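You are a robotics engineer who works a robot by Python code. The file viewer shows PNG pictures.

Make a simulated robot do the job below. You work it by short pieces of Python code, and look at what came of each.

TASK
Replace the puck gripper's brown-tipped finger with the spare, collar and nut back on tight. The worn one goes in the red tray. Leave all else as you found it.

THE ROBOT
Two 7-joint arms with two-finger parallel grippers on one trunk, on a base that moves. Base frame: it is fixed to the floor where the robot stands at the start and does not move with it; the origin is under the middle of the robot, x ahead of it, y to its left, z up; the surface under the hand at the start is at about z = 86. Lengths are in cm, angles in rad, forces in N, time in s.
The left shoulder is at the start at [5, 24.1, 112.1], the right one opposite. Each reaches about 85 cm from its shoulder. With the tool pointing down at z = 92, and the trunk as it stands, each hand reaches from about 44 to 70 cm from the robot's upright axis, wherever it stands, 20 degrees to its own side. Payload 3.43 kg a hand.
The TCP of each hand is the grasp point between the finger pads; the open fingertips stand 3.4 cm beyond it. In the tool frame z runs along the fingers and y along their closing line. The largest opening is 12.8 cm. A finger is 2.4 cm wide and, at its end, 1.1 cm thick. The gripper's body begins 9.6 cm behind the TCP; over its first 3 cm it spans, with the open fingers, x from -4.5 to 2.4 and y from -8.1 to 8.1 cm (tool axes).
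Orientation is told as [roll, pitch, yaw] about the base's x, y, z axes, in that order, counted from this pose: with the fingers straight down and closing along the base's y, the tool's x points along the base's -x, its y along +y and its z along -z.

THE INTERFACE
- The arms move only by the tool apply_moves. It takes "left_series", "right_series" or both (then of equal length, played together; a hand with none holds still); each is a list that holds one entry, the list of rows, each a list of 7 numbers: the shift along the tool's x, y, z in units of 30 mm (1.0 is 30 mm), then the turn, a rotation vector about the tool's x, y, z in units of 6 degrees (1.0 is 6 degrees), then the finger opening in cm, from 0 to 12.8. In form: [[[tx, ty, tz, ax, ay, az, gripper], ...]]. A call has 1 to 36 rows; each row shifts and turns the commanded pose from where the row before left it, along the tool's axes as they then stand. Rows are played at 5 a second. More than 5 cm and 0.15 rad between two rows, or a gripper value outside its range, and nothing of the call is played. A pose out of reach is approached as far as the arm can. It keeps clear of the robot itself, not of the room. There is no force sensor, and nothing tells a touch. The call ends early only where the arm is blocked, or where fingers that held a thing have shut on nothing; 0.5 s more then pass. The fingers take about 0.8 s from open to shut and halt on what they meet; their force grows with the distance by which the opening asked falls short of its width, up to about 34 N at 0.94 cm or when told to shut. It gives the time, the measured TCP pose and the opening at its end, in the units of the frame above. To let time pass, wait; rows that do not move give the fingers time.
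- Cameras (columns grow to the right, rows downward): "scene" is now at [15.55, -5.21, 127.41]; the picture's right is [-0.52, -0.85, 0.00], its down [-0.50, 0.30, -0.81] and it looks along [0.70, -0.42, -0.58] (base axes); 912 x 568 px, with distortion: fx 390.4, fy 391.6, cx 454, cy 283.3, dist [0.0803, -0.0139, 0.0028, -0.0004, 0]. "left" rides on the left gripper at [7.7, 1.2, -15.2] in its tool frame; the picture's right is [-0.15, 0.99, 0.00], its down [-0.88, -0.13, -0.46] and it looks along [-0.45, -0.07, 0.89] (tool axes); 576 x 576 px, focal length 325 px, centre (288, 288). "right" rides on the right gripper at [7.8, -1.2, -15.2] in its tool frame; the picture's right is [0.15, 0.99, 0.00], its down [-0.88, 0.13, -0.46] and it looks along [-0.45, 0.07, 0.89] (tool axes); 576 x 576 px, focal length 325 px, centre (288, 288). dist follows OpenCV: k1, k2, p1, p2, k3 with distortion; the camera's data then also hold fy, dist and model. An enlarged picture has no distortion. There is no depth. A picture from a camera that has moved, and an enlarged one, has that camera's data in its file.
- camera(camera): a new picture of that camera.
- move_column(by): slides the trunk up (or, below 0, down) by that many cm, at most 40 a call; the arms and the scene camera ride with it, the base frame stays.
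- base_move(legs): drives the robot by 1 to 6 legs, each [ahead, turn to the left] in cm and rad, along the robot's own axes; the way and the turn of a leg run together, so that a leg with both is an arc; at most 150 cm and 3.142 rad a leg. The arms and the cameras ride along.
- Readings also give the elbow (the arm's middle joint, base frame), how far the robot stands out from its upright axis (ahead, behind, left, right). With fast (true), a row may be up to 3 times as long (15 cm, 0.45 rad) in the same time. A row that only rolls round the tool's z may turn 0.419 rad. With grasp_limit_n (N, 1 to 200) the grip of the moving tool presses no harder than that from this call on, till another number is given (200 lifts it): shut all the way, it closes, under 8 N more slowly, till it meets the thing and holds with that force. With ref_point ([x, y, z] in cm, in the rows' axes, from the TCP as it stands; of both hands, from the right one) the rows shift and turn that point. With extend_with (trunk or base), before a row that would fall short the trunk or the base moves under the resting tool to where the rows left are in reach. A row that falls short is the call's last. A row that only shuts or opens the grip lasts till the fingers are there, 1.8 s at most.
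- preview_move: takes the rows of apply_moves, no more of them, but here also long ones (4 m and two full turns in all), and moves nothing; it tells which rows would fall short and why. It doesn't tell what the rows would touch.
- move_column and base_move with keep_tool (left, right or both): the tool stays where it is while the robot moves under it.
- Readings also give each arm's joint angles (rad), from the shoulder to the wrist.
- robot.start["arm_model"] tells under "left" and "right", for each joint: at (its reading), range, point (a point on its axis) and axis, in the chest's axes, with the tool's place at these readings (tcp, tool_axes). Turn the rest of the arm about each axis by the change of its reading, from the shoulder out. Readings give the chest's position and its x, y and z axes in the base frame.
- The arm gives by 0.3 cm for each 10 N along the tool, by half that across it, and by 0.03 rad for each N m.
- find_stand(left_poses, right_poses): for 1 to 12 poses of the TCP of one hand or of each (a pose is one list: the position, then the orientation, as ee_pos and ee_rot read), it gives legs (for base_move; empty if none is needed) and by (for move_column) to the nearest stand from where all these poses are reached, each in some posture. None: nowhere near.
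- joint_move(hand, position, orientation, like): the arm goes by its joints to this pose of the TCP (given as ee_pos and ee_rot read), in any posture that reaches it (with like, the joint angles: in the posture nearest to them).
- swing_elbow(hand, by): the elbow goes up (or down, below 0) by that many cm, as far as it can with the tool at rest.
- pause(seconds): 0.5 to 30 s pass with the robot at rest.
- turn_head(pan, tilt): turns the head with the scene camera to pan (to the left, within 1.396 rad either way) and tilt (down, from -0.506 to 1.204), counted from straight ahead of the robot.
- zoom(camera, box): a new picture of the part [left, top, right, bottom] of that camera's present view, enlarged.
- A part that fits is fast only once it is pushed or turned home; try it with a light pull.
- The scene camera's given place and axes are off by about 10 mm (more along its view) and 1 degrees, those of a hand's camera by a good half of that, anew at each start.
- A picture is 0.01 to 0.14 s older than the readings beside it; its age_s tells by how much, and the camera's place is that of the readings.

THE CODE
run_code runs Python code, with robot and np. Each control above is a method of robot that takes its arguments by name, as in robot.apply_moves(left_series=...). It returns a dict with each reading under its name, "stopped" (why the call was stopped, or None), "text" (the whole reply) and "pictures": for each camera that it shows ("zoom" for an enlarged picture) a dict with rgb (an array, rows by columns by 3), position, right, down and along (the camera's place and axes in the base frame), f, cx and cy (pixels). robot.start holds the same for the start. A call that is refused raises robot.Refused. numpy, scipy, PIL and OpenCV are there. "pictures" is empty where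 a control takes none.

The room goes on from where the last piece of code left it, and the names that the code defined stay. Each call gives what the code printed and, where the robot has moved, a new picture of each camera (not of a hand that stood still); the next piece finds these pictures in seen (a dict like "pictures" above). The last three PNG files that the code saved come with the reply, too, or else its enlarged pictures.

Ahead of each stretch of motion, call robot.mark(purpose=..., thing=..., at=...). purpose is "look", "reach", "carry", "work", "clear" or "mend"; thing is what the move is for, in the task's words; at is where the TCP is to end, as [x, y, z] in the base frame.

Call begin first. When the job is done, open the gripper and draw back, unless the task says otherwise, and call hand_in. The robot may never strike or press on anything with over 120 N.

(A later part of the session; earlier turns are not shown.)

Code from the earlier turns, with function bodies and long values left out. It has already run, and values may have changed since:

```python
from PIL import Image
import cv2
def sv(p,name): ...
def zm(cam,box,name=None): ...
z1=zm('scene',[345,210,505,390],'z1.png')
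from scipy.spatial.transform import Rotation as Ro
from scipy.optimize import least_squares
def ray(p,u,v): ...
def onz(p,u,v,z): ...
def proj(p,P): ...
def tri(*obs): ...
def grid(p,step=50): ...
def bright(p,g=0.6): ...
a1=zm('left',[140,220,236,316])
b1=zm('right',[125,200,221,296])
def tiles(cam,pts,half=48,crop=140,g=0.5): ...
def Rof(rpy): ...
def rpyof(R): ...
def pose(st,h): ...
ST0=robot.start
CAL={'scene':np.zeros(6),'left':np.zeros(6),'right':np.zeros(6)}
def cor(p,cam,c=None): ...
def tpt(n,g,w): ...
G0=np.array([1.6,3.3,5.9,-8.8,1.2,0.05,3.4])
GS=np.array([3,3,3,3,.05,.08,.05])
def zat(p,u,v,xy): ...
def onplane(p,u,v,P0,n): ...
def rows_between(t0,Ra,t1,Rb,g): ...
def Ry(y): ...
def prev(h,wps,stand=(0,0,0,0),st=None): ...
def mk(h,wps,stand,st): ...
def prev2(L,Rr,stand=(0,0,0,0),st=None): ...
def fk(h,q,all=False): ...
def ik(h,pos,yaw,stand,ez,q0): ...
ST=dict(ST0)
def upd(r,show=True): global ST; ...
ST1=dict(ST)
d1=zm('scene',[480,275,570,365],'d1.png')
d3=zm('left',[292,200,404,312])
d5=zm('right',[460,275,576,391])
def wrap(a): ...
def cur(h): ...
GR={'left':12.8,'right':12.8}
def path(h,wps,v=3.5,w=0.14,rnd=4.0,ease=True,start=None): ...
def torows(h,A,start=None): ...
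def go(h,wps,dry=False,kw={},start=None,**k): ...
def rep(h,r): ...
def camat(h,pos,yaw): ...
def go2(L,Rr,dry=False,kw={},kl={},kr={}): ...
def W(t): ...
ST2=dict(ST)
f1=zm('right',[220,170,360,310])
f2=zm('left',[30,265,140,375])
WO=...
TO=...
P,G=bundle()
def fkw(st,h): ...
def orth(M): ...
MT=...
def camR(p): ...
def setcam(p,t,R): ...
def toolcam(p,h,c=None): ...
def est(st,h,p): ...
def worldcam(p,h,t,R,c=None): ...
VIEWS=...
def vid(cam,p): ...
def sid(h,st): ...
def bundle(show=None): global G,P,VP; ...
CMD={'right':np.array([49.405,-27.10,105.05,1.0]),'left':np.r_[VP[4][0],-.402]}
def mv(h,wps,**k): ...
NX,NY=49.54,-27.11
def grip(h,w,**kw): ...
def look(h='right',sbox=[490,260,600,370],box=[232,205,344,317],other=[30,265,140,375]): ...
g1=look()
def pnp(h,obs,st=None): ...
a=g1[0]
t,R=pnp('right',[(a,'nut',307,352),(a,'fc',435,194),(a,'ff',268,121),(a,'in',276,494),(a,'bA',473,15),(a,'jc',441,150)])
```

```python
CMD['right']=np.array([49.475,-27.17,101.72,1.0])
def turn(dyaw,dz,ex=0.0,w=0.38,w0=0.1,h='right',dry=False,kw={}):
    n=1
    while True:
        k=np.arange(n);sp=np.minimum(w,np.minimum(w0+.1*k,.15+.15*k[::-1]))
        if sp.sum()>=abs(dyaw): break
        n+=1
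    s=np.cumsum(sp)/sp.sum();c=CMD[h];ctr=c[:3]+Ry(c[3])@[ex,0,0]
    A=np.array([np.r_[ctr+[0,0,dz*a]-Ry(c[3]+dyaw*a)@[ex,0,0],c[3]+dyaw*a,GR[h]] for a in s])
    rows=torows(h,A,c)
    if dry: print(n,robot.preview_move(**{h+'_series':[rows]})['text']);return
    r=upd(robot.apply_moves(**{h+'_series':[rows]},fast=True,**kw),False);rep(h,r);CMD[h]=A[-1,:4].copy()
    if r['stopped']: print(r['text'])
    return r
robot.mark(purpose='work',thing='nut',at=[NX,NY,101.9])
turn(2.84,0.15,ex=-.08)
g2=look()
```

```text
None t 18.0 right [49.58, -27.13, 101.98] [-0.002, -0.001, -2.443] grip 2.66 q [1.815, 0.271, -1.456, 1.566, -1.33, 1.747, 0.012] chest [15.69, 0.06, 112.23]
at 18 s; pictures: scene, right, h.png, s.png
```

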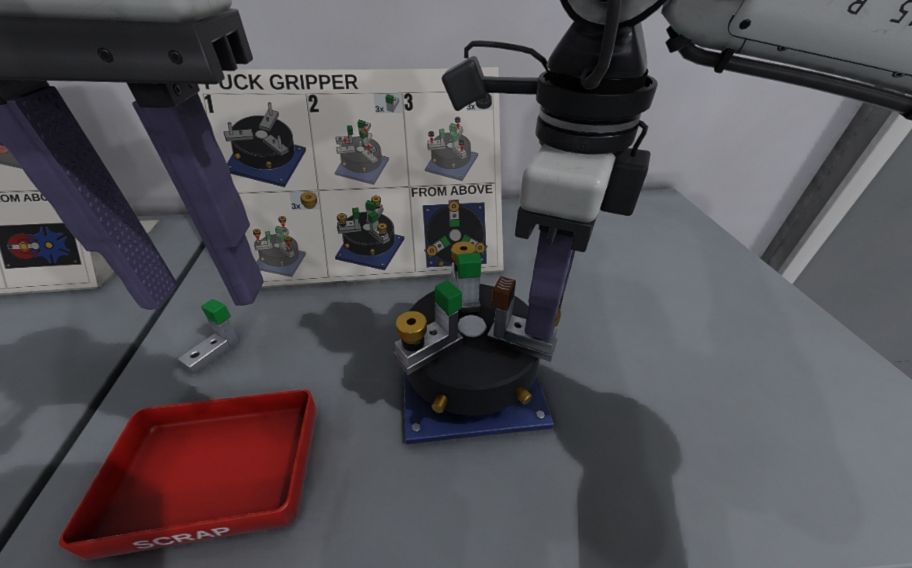

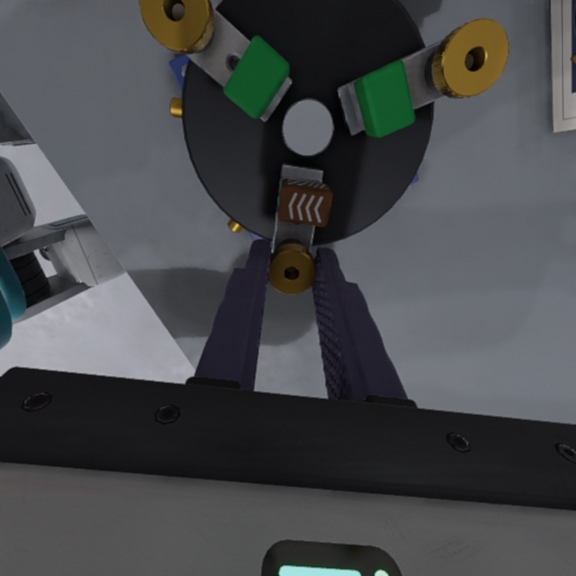

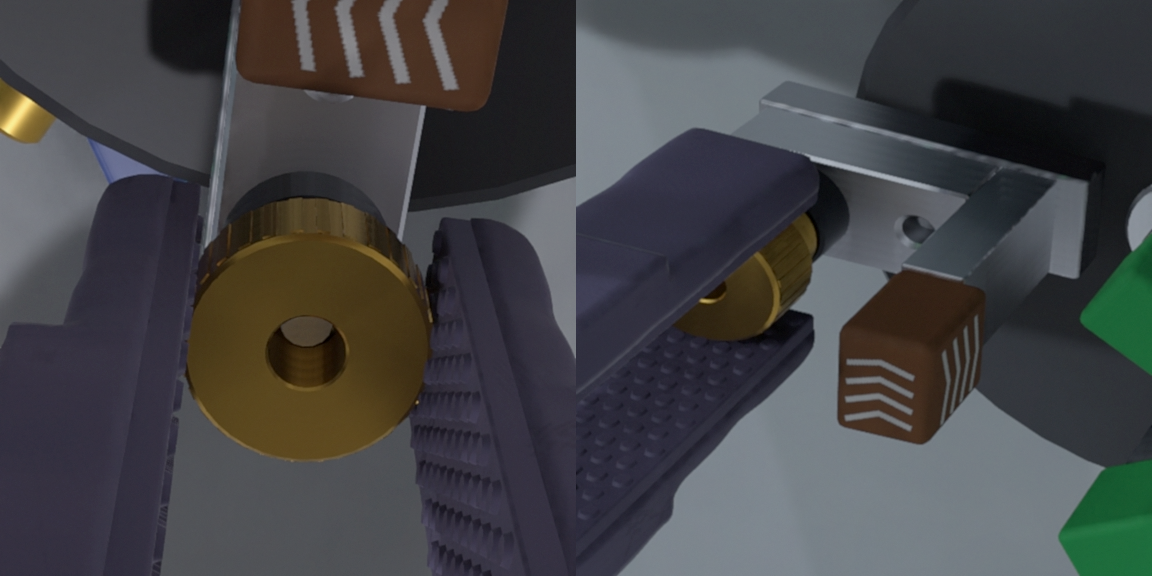

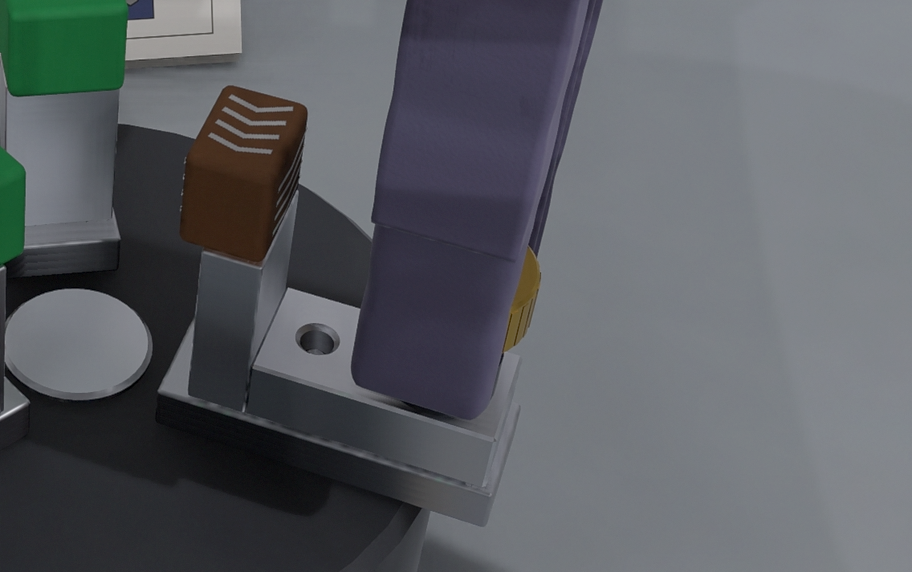

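```python
def shift(pa,pb,box,s=25):
    A=cv2.cvtColor(np.asarray(pa['rgb']).astype(np.uint8),cv2.COLOR_RGB2LAB).astype(np.float32);B=cv2.cvtColor(np.asarray(pb['rgb']).astype(np.uint8),cv2.COLOR_RGB2LAB).astype(np.float32)
    l,t,r,b=box;m=cv2.matchTemplate(B[t-s:b+s,l-s:r+s],A[t:b,l:r],cv2.TM_CCOEFF_NORMED)
    y,x=np.unravel_index(m.argmax(),m.shape);y=np.clip(y,1,2*s-1);x=np.clip(x,1,2*s-1)
    sub=lambda a,b,c:(a-c)/(2*(a-2*b+c))
    return np.array([x-s+sub(*m[y,x-1:x+2]),y-s+sub(*m[y-1:y+2,x]),m.max()])
print('static',shift(g1[1],g2[1],(260,260,420,440)),'nut',shift(g1[1],g2[1],(175,262,245,305)),shift(f2,g2[1],(175,262,245,305))-shift(f2,g2[1],(260,260,420,440)))
c=worldcam(f2,'left',*VP[4]);print('px per cm up',proj(c,P['nut']+[0,0,1])-proj(c,P['nut']))
print('stud',shift(g1[0],g2[0],(285,335,330,355)),'nut',shift(g1[0],g2[0],(220,195,400,260)))
c=toolcam(g1[0],'right');print(proj(c,[0,0,3.7])-proj(c,[0,0,2.7]))
print(est(ST,'right',g2[0])[0])
Image.fromarray(np.vstack([np.hstack([cv2.resize(bright(g[i],.7)[y:y+180,x:x+180],None,fx=3,fy=3,interpolation=cv2.INTER_CUBIC) for g in (g1,g2)]) for i,x,y in((1,120,170),(0,220,190))])).save('c.png')
```

```text
static [-0.378 -0.059  0.992] nut [-1.998  0.164  0.736] [-1.271 -0.109 -0.214]
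px per cm up [-34.365  28.679]
stud [ 0.002 -2.066  0.98 ] nut [-0.067  0.106  0.545]
[ -1.023 -33.452]
[ 49.594 -27.008 101.91 ]
at 18 s; pictures: c.png
```

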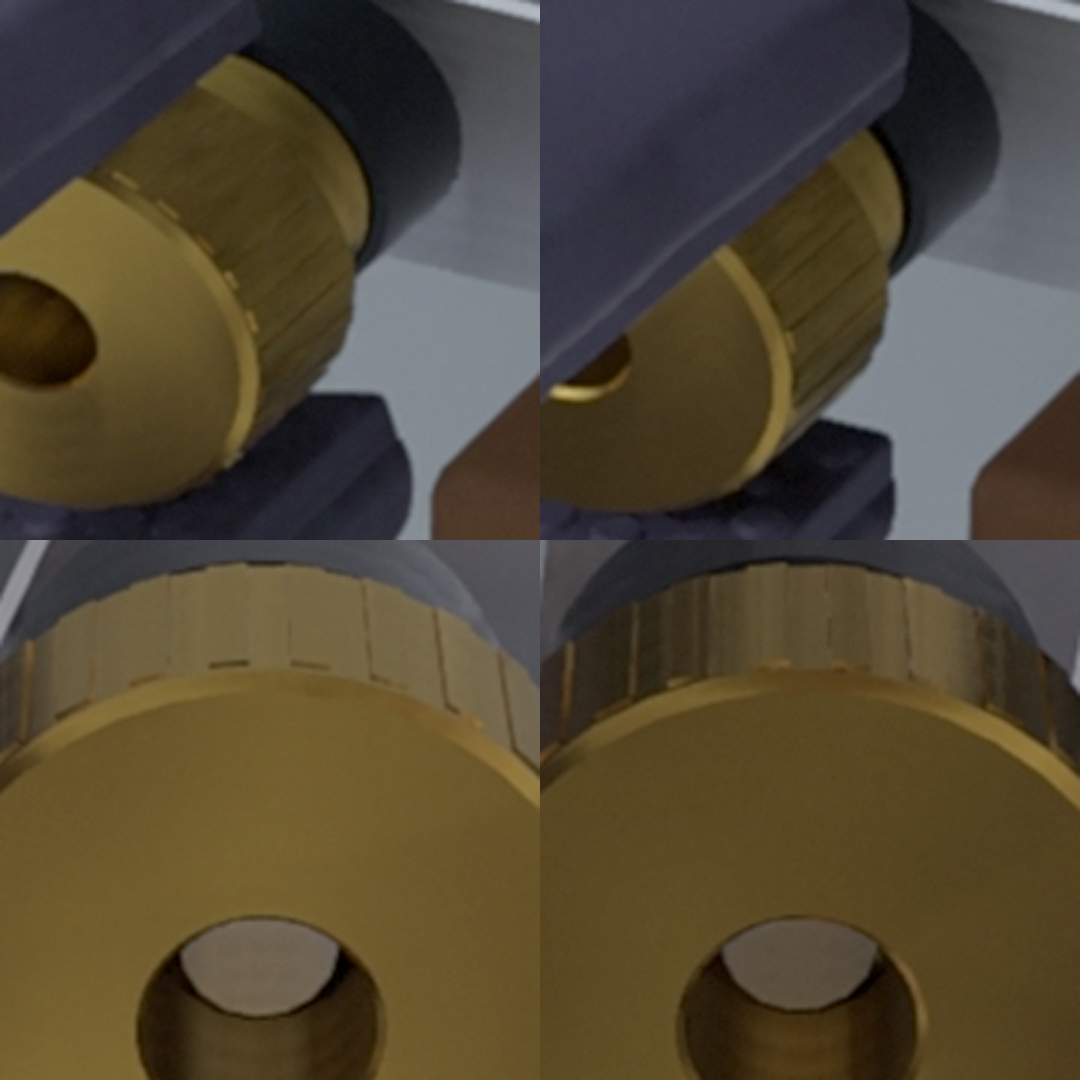

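```python
TOT=2.84
robot.mark(purpose='work',thing='nut',at=[NX,NY,102.0])
turn(2.86,0.10,ex=-.08,w0=.2);TOT+=2.86
g3=look()
print('stud',shift(g1[0],g3[0],(285,335,330,355)),'nut',shift(g1[0],g3[0],(220,195,400,260)))
print('static',shift(g1[1],g3[1],(260,260,420,440)),'nut',shift(g1[1],g3[1],(175,262,245,305)))
```

```text
None t 20.3 right [49.51, -27.1, 101.92] [-0.002, 0.001, 0.418] grip 2.66 q [1.768, 0.269, -1.393, 1.576, -1.377, 1.798, -2.834] chest [15.69, 0.04, 112.22]
stud [-0.221 -3.878  0.963] nut [-1.128 -0.104  0.672]
static [ 0.483 -0.87   0.988] nut [-2.869  1.909  0.695]
at 20 s; pictures: scene, right, h.png, s.png
```

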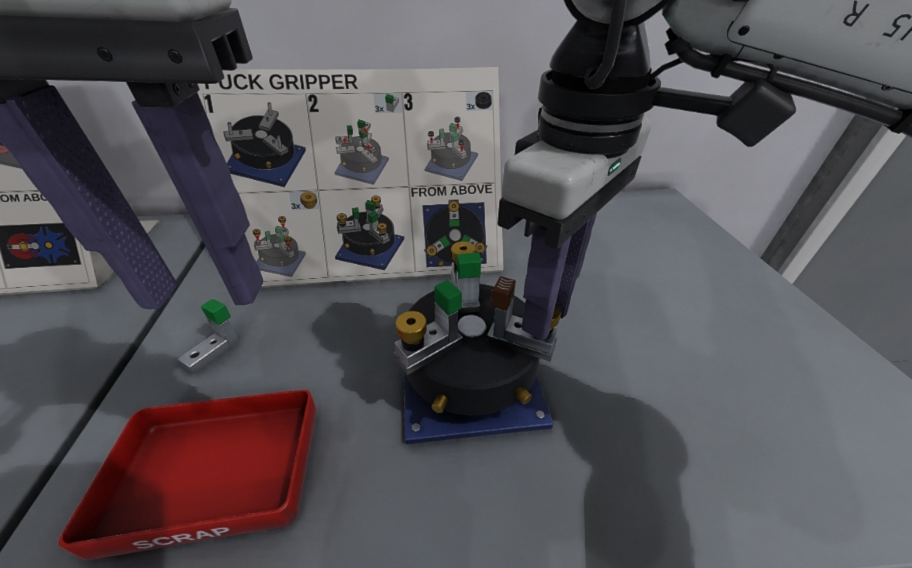

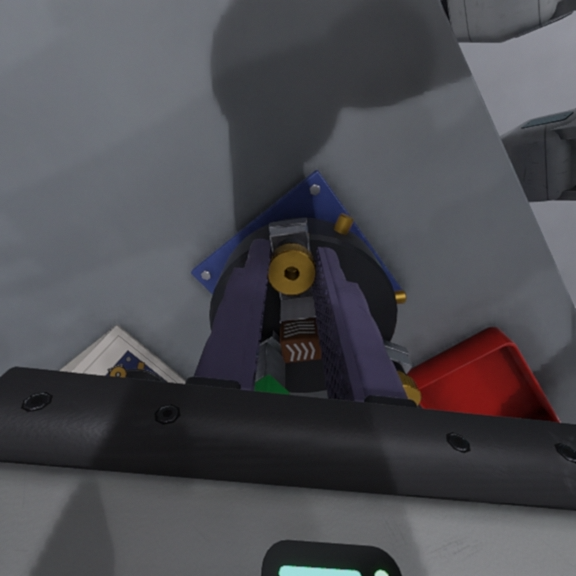

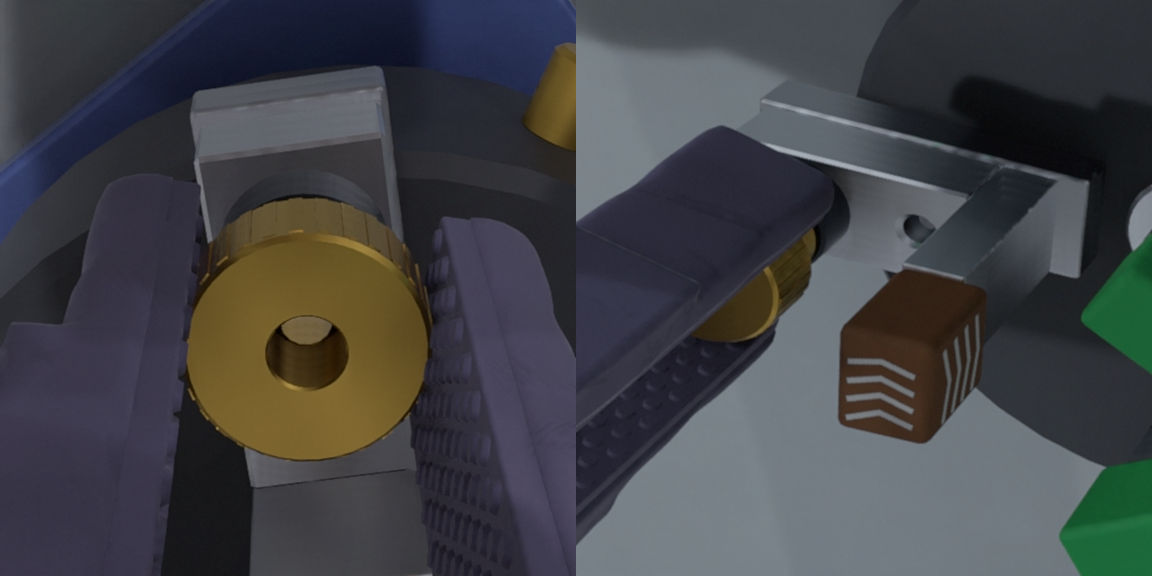

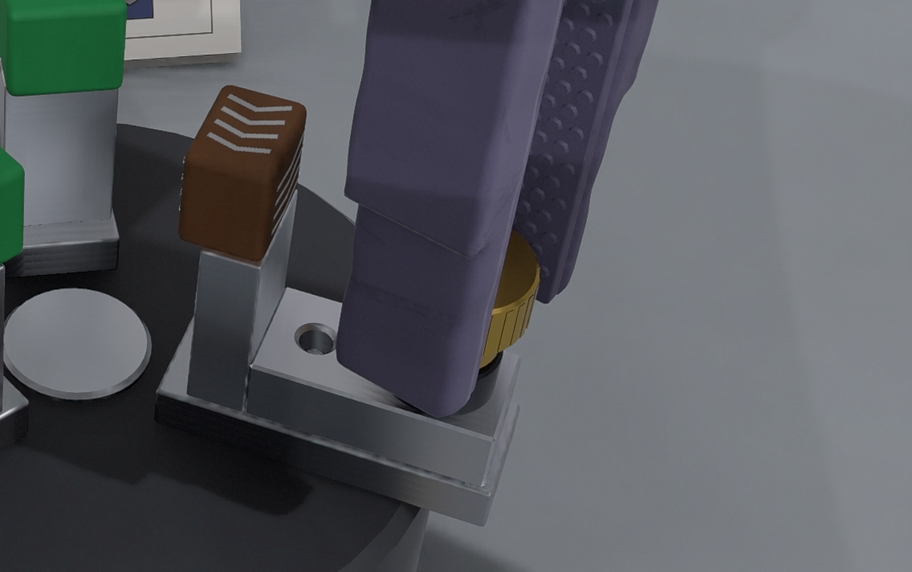

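```python
CX,CY=49.52,-27.10;Z0=101.75;PIT=.125/(2*np.pi);YA,YB=1.0,6.70
def prof(n=17):
    k=np.arange(n);sp=np.minimum(1,np.minimum(.35+.3*k,.35+.3*k[::-1]));return np.cumsum(sp)/sp.sum()
def cycle(y_grip,y_end,z_grip,z_end,op=3.3,kw={}):
    c=CMD['right'];A=[np.r_[c,op]];g=np.array([CX,CY,z_grip,y_grip]);e=np.array([CX,CY,z_end,y_end])
    A+=[np.r_[c+(g-c)*s,op] for s in prof(int(abs(y_grip-c[3])/.39+3))];A+=[np.r_[g,0]];A+=[np.r_[g+(e-g)*s,0] for s in prof(int(abs(y_end-y_grip)/.39+3))]
    rows=torows('right',np.array(A),c);rows=[[0.0 if abs(x)<1e-9 else x for x in r] for r in rows]
    r=upd(robot.apply_moves(right_series=[rows],fast=True,**kw),False);rep('right',r);CMD['right']=e;GR['right']=0
    if r['stopped']: print(r['text'])
    return r
robot.mark(purpose='work',thing='nut',at=[CX,CY,102.2])
cycle(YA,YB,Z0+TOT*PIT,Z0+(TOT+5.7)*PIT+.2);TOT+=5.7
g4=look()
def rise(ga,gb):
    s=shift(ga[1],gb[1],(260,260,420,440));n=shift(ga[1],gb[1],(130,250,235,345));d=(n-s)[:2];k=np.array([-34.4,28.7]);print('rise',round(d@k/(k@k),3),s,n);return d@k/(k@k)
rise(g3,g4)
```

```text
None t 28.7 right [49.56, -27.16, 102.29] [0.001, -0.01, 0.409] grip 2.68 q [1.768, 0.269, -1.381, 1.571, -1.377, 1.801, -2.827] chest [15.91, 0.08, 112.15]
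rise 0.09 [-2.406  1.067  0.994] [-5.447  3.707  0.938]
at 29 s; pictures: scene, right, h.png, s.png
```

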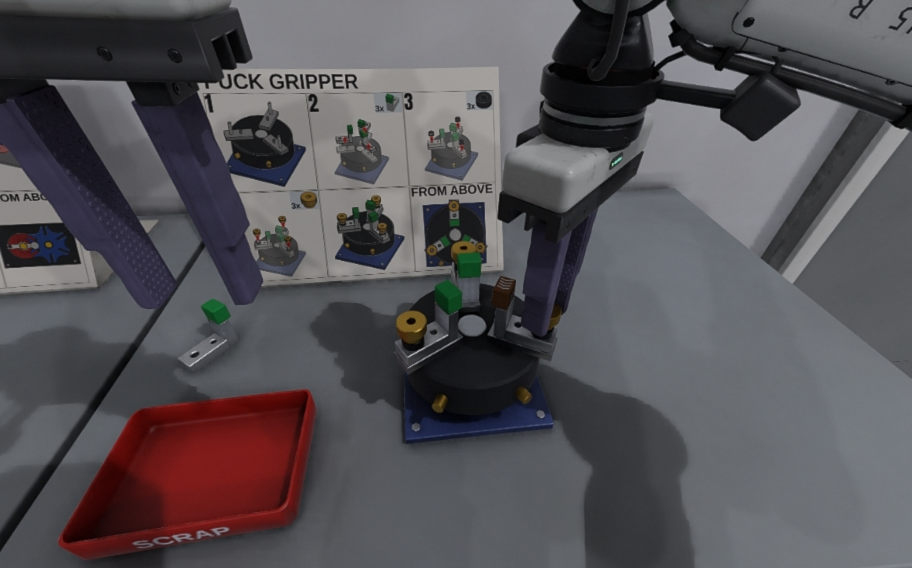

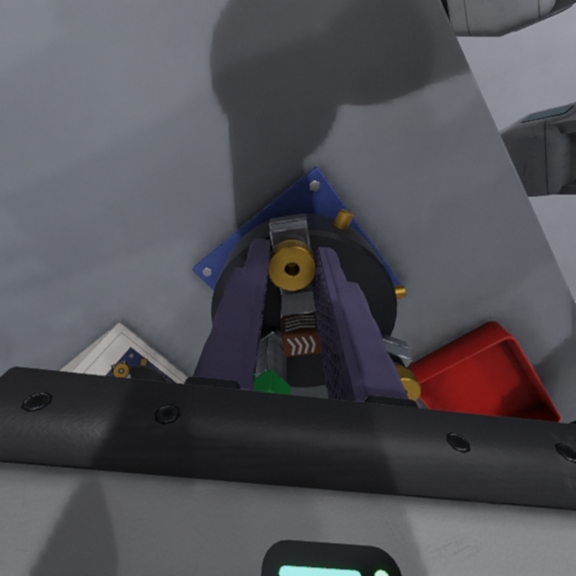

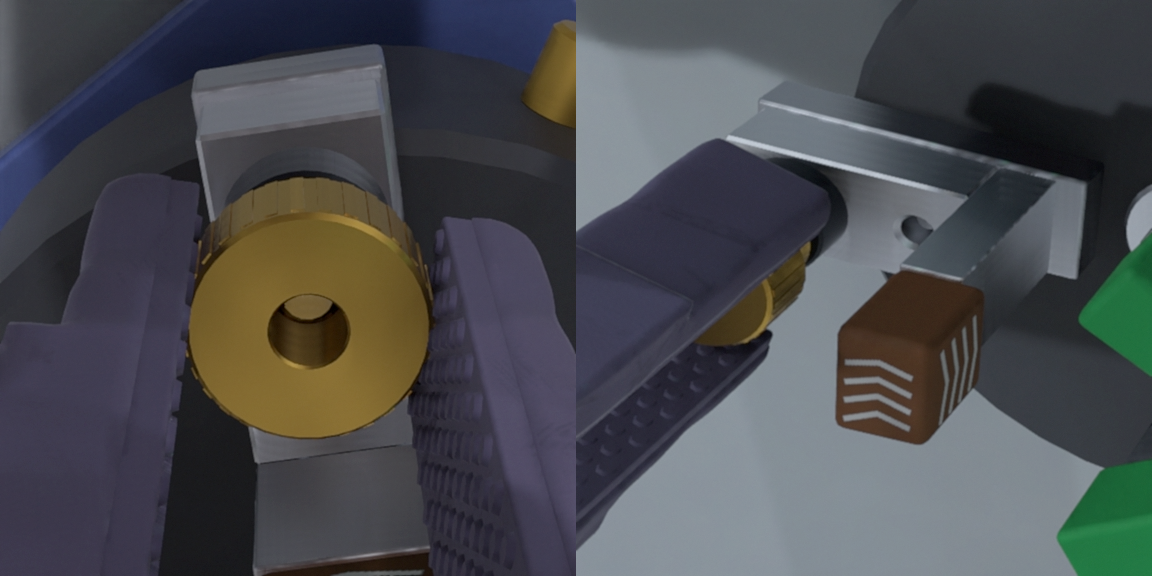

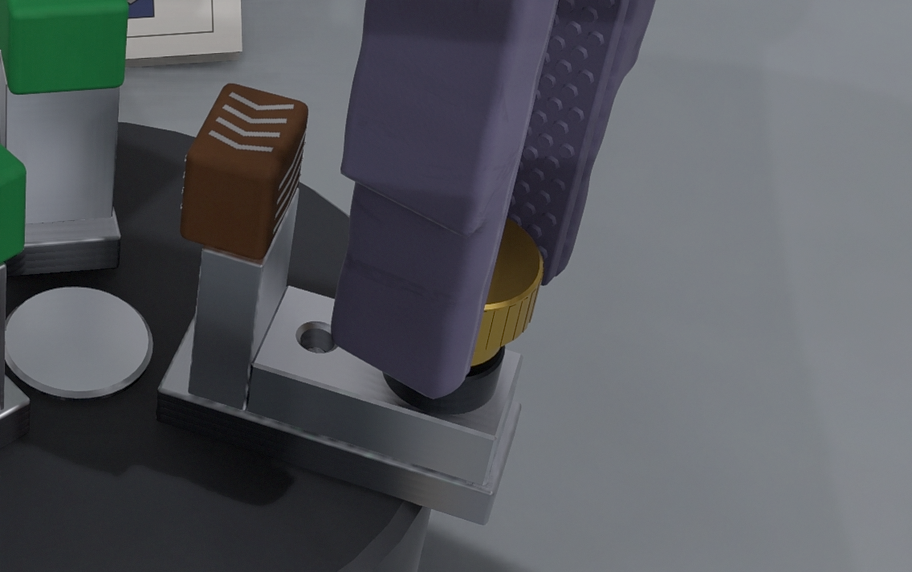

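```python
a=g4[0]
t,R=pnp('right',[(a,'fc',382,115),(a,'ff',203,139),(a,'in',410,446),(a,'if',256,463)])
print(R.T@(P['nut']+[0,0,.22]-t), ST['left_ee_pos'],ST['left_ee_rot'],ST['robot x, y, heading'],ST['chest axes'],ST['trunk travel left (down, up)'])
print(fkw(ST,'right'), seen['scene']['position'], g3[2]['position'], g1[2]['position'])
print(shift(g3[2],g4[2],(180,90,310,260)),shift(g1[2],g3[2],(180,90,310,260)))
```

```text
est [ 49.635 -27.066 102.241] pnp [ 49.48  -27.084 102.27 ] [ 0.001 -0.008  0.413] cost 53.0 cmd [ 49.52  -27.1   102.177   6.7  ]
[-0.026 -0.052  2.265] [53.96, -1.5, 111.85] [0.002, 0.001, -0.403] [15.74, -0.21, -0.615] [[0.8144, -0.5804, -0.0006], [0.5804, 0.8144, -0.0002], [0.0006, -0.0002, 1.0]] [-29.2, 10.9]
(array([ 49.748, -27.012, 102.319]), array([[-0.917, -0.398,  0.007],
       [-0.398,  0.917,  0.004],
       [-0.008,  0.001, -1.   ]])) [ 30.05  -8.48 126.57] [ 30.03  -8.52 126.62] [ 30.01  -8.46 126.53]
[ 1.772 -1.797  0.987] [-1.922  4.2    0.981]
at 29 s; pictures: none, as the robot has not moved
```

```python
Z0=101.55;CX,CY=49.52,-27.14
gp=g4;RISE=0.113+0.09
for i in range(3):
    robot.mark(purpose='work',thing='nut',at=[CX,CY,round(Z0+(TOT+5.7)*PIT+.4,2)])
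    r=cycle(YA,YB,Z0+TOT*PIT,Z0+(TOT+5.7)*PIT+.25);TOT+=5.7
    gn=look();d=rise(gp,gn);gp=gn;RISE+=d;print(TOT/2/np.pi,RISE)
    if r['stopped'] or abs(d-.113)>.06: break
```

```text
None t 37.3 right [49.62, -27.1, 101.95] [0.0, -0.004, 0.419] grip 2.69 q [1.798, 0.272, -1.428, 1.571, -1.351, 1.766, -2.841] chest [15.67, 0.02, 112.14]
rise 0.072 [-0.293 -2.072  0.995] [-2.724  0.041  0.871]
2.72154952687141 0.2748730287427551
None t 45.5 right [49.59, -27.07, 102.05] [0.001, 0.002, 0.413] grip 2.69 q [1.798, 0.267, -1.426, 1.564, -1.347, 1.775, -2.838] chest [15.62, 0.0, 112.13]
rise 0.109 [ 3.128 -0.19   0.996] [-0.887  2.618  0.939]
3.6287327024952134 0.38383592516513204
None t 54.2 right [49.48, -27.17, 102.26] [0.002, -0.004, 0.423] grip 2.69 q [1.784, 0.269, -1.403, 1.567, -1.361, 1.789, -2.843] chest [15.62, 0.04, 112.13]
rise 0.248 [-1.143  0.857  0.997] [-11.934   5.259   0.886]
4.535915878119017 0.6317251503165283
at 54 s; pictures: scene, h.png, s.png
```

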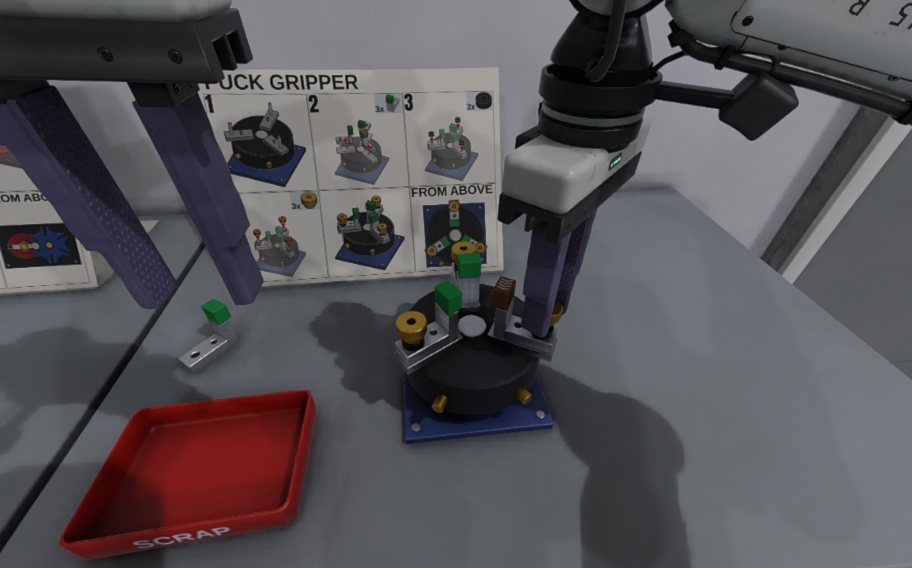

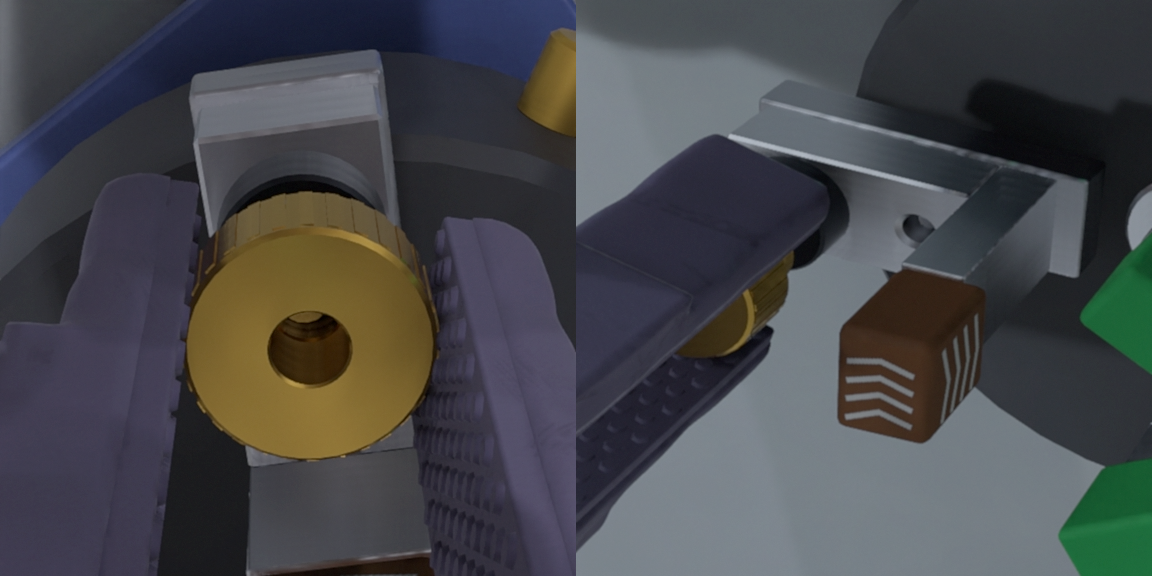

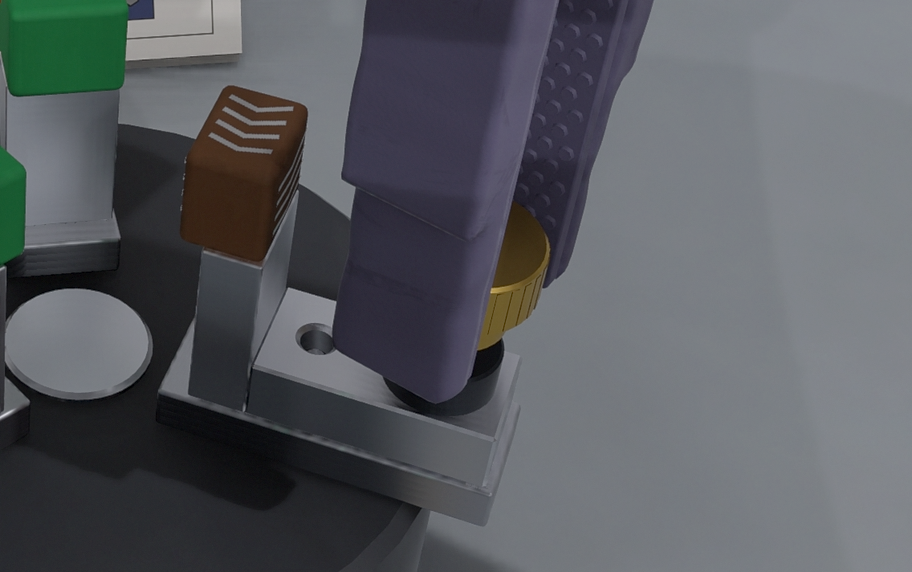

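```python
g5=gn;STN=dict(ST)
robot.mark(purpose='work',thing='nut',at=[CX,CY,102.9])
c=CMD['right'].copy()
mv('right',[(c[0],c[1],c[2]+.5,c[3],0)],v=.5)
g6=look();rise(g5,g6)
```

```text
None t 55.0 right [49.3, -27.03, 102.77] [0.003, 0.0, 0.419] grip 2.69 q [1.791, 0.265, -1.398, 1.56, -1.353, 1.798, -2.841] chest [15.59, -0.01, 112.17]
rise 0.405 [1.746 0.893 0.995] [-16.741   7.085   0.97 ]
at 55 s; pictures: scene, right, h.png, s.png
```

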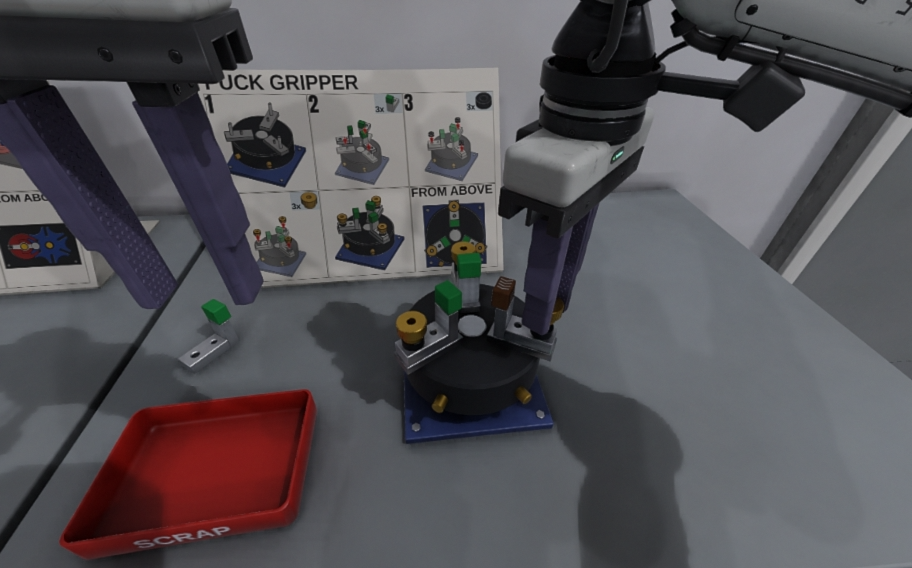

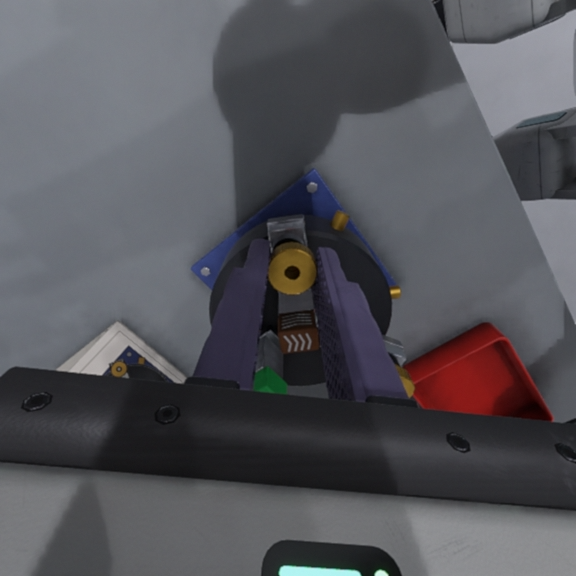

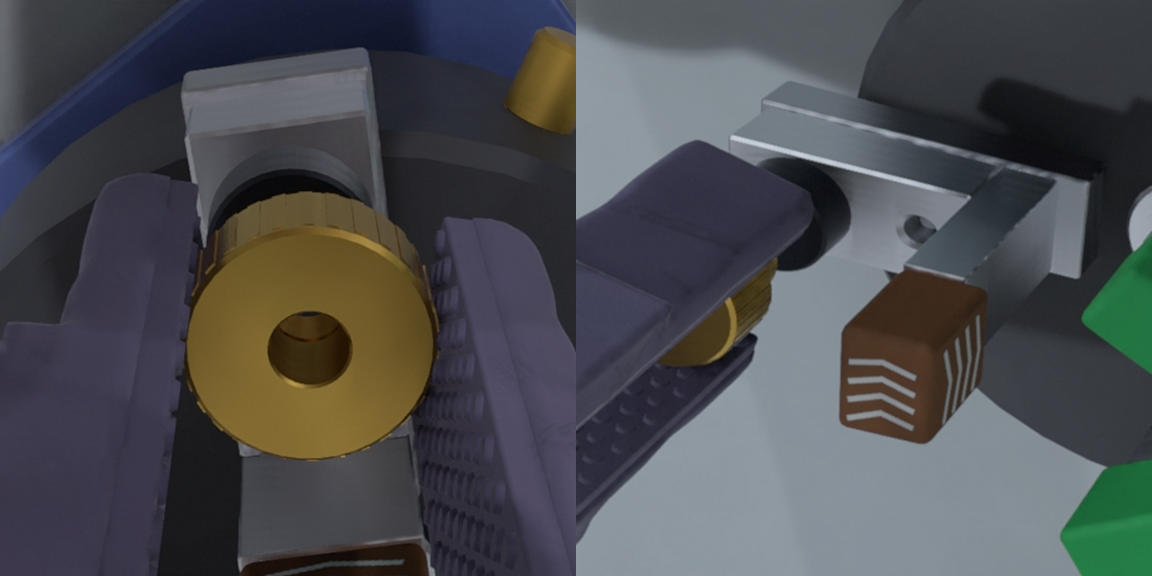

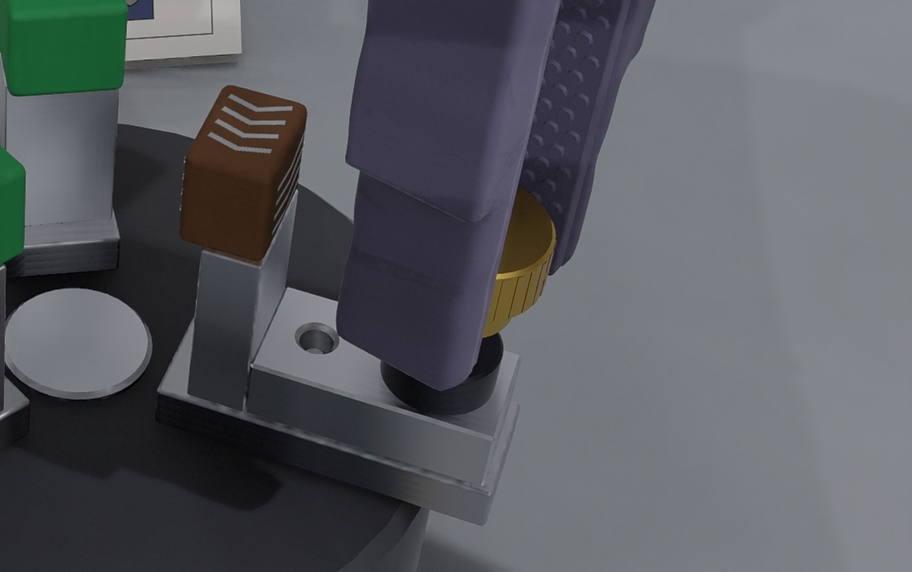

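```python
a=g6[0]
t,R=pnp('right',[(a,'fc',371,115),(a,'ff',190,139),(a,'in',408,437),(a,'if',243,455)])
print(onz(toolcam(a,'right'),310,349,1.8))
NP=(45,-39)
wp=[(CX,CY,105.5,6.7,0),(46,-37,102,6.4,0),(*NP,94,6.3,0),(*NP,90.6,6.3,0)]
go('right',wp,start=CMD['right'],dry=True,v=2.5)
robot.mark(purpose='carry',thing='nut',at=[*NP,89.7])
A=np.vstack([path('right',wp,start=CMD['right'],v=2.5),[[*NP,90.1,6.3,0],[*NP,89.8,6.3,0],[*NP,89.7,6.3,0]]])
def play(h,A,**kw):
    A=np.array(A,float);r=upd(robot.apply_moves(**{h+'_series':[torows(h,A,CMD[h])]},**kw),False);rep(h,r);CMD[h]=A[-1,:4].copy();GR[h]=float(A[-1,4])
    if r['stopped']: print(r['text'])
    return r
play('right',A)
g7=look(sbox=[610,330,720,440])
```

```text
est [ 49.34  -26.994 102.715] pnp [ 49.367 -27.036 102.706] [0.002 0.001 0.421] cost 7.1 cmd [ 49.52  -27.14  102.867   6.7  ]
[0.009 0.004 1.8  ]
12 every row is in reach
stopped in row 4 (right hand): the held thing left the tool; the commanded pose is now the measured one t 56.0 right [48.28, -30.79, 103.95] [0.004, -0.004, 0.304] grip 0.0 q [1.827, 0.363, -1.408, 1.571, -1.323, 1.815, -2.806] chest [15.68, -0.03, 111.95]
time_s: 56.0
left_ee_pos: [53.75, -1.49, 111.99]
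left_ee_rot: [0.002, -0.001, -0.403]
left_grip_width: 4.21
left_joint angles: [2.234, 0.897, -1.506, 2.014, -0.92, 1.89, -1.684]
left_elbow: [60.47, 25.95, 124.84]
right_ee_pos: [48.28, -30.79, 103.95]
right_ee_rot: [0.004, -0.004, 0.304]
right_grip_width: 0.0
right_joint angles: [1.827, 0.363, -1.408, 1.571, -1.323, 1.815, -2.806]
right_elbow: [23.81, -46.47, 120.0]
right joints allow a turn about the tool's z of: [6.283, -0.175]
trunk travel left (down, up): [-29.1, 11.0]
robot x, y, heading: [15.73, -0.21, -0.615]
stands out: [51.0, 28.0, 53.1, 39.6]
chest position: [15.68, -0.03, 111.95]
chest axes: [[0.8143, -0.5804, 0.0], [0.5804, 0.8143, 0.0001], [-0.0001, -0.0001, 1.0]]
head pan, tilt: [0.15, 0.7]
stopped in row 4 (right hand): the held thing left the tool; the commanded pose is now the measured one
at 56 s; pictures: scene, right, h.png, s.png
```

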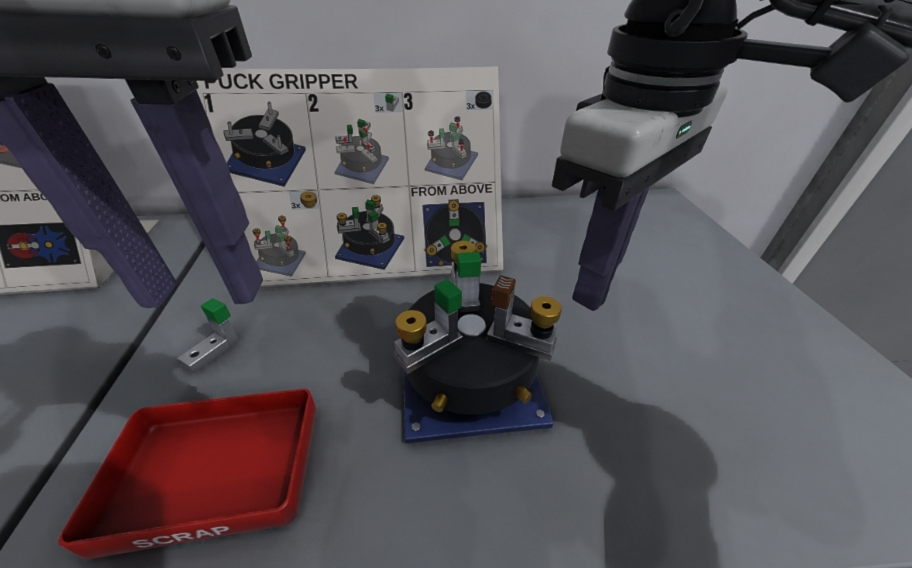

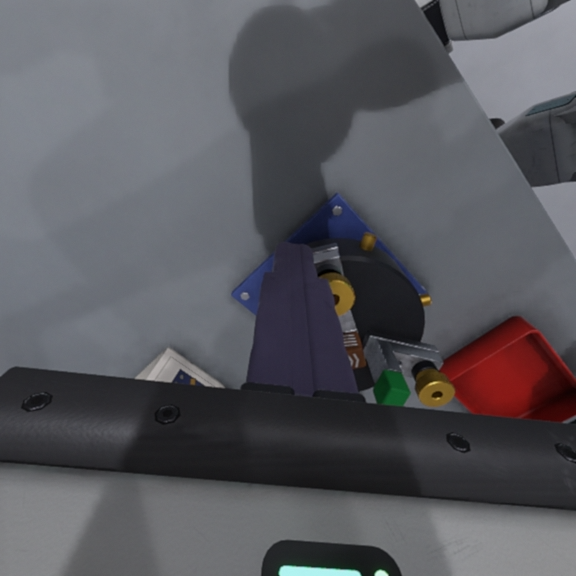

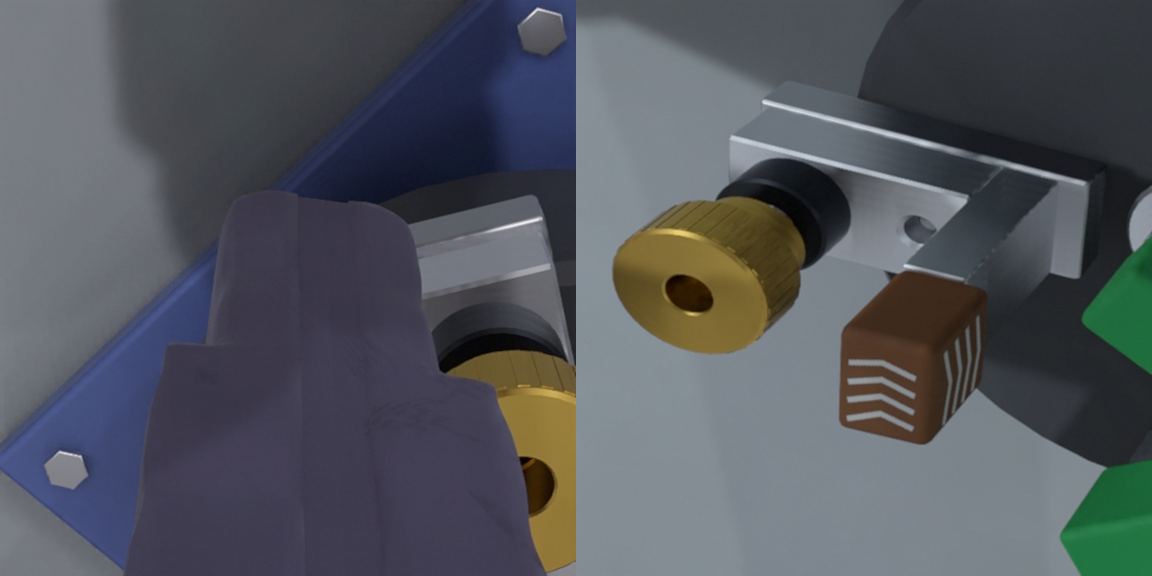

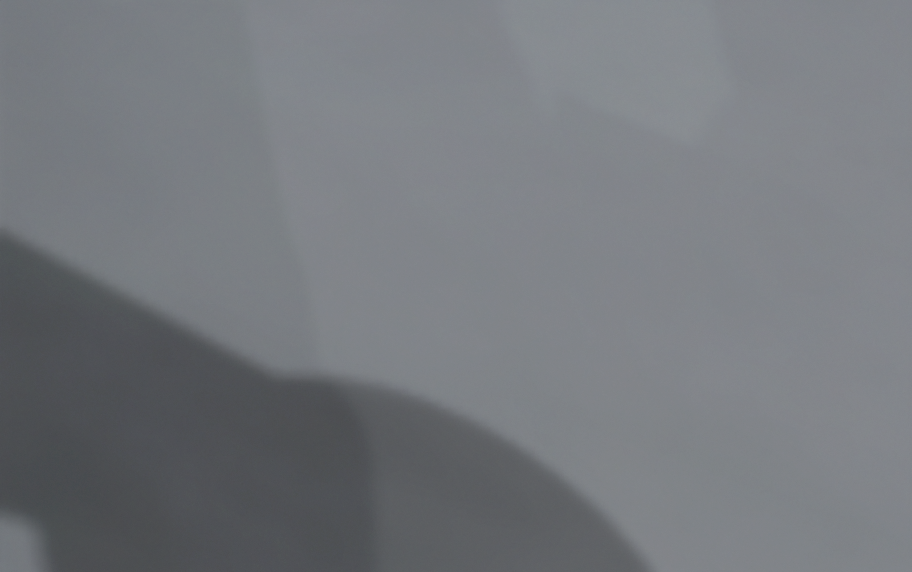

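```python
print(A[:6]);print(np.array(torows('right',A,np.array([49.52,-27.14,102.867,6.7])))[:6])
t,R=est(ST,'right',g7[0]);print(t,rpyof(R))
c=worldcam(f2,'left',*VP[4])
print(shift(f2,g7[1],(260,260,420,440)))
print(zat(c,130,280,P['nut']),zat(c,113-1,293,P['nut']))
k1=zm('scene',[500,280,590,370],'k1.png')
Image.fromarray(np.vstack([np.hstack([cv2.resize(bright(g[i],.6)[y:y+s,x:x+s],(450,450),interpolation=cv2.INTER_CUBIC) for g in (g1,g5,g6)]) for i,x,y,s in((1,50,130,250),(0,250,290,120))])).save('c.png')
```

```text
[[ 49.52  -27.14  103.777   6.7     0.   ]
 [ 49.168 -28.127 104.85    6.67    0.   ]
 [ 48.421 -30.219 104.398   6.606   0.   ]
 [ 47.695 -32.253 103.685   6.544   0.   ]
 [ 46.974 -34.264 102.911   6.483   0.   ]
 [ 46.317 -36.04  101.671   6.426   0.   ]]
[[ 0.     0.    -0.303  0.     0.     0.     0.   ]
 [ 0.241 -0.253 -0.358  0.     0.     0.287  0.   ]
 [ 0.494 -0.552  0.15   0.     0.     0.608  0.   ]
 [ 0.445 -0.566  0.238  0.     0.     0.591  0.   ]
 [ 0.405 -0.586  0.258  0.     0.     0.587  0.   ]
 [ 0.332 -0.537  0.413  0.     0.     0.547  0.   ]]
[ 48.231 -30.78  103.962] [ 0.002 -0.003  0.305]
[ 0.44  -0.122  0.98 ]
[ 49.534 -27.114  99.779] [ 49.507 -27.116 100.274]
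at 56 s; pictures: k1.png, c.png
```

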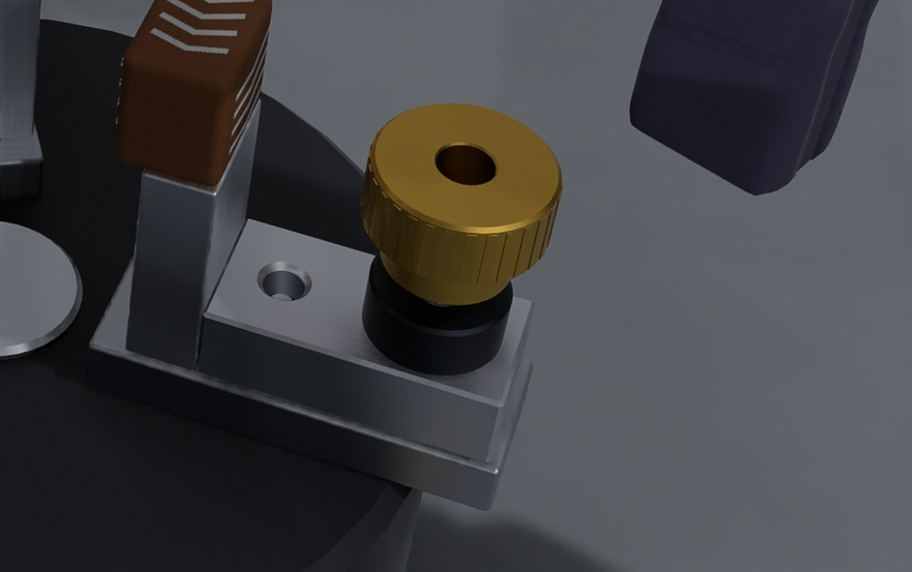

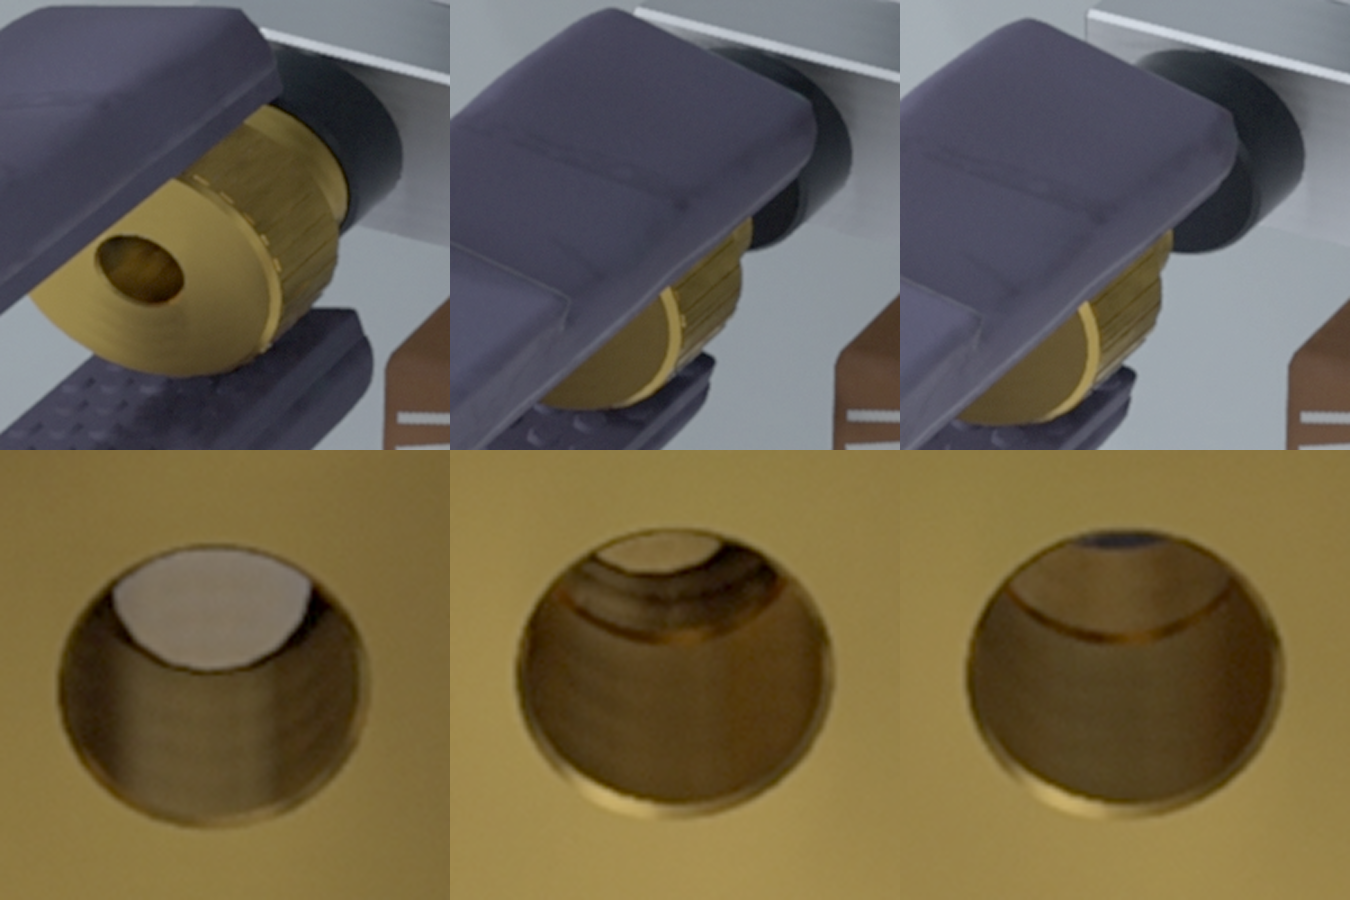

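```python
CMD['right']=np.r_[(t+np.array(ST['right_ee_pos']))/2,0.305+2*np.pi];GR['right']=0
CX,CY=49.54,-27.11
A=path('right',[(48.4,-30.4,105,6.5,3.0),(CX,CY,104.8,6.1,3.7)],start=CMD['right'],v=1.4)
rows=torows('right',A,CMD['right'])
rows[0]=[float(x) for x in rows_between(CMD['right'][:3],Rof([.003,-.0035,.305]),A[0,:3],Ry(A[0,3]),A[0,4])]
robot.mark(purpose='mend',thing='nut',at=[CX,CY,102.0])
r=upd(robot.apply_moves(right_series=[rows]),False);rep('right',r);CMD['right']=A[-1,:4].copy();GR['right']=3.7
g8=look()
```

```text
None t 57.9 right [49.55, -27.03, 104.83] [-0.005, 0.002, -0.184] grip 3.81 q [1.927, 0.258, -1.506, 1.513, -1.234, 1.745, -2.281] chest [15.59, -0.01, 111.92]
at 58 s; pictures: scene, right, h.png, s.png
```

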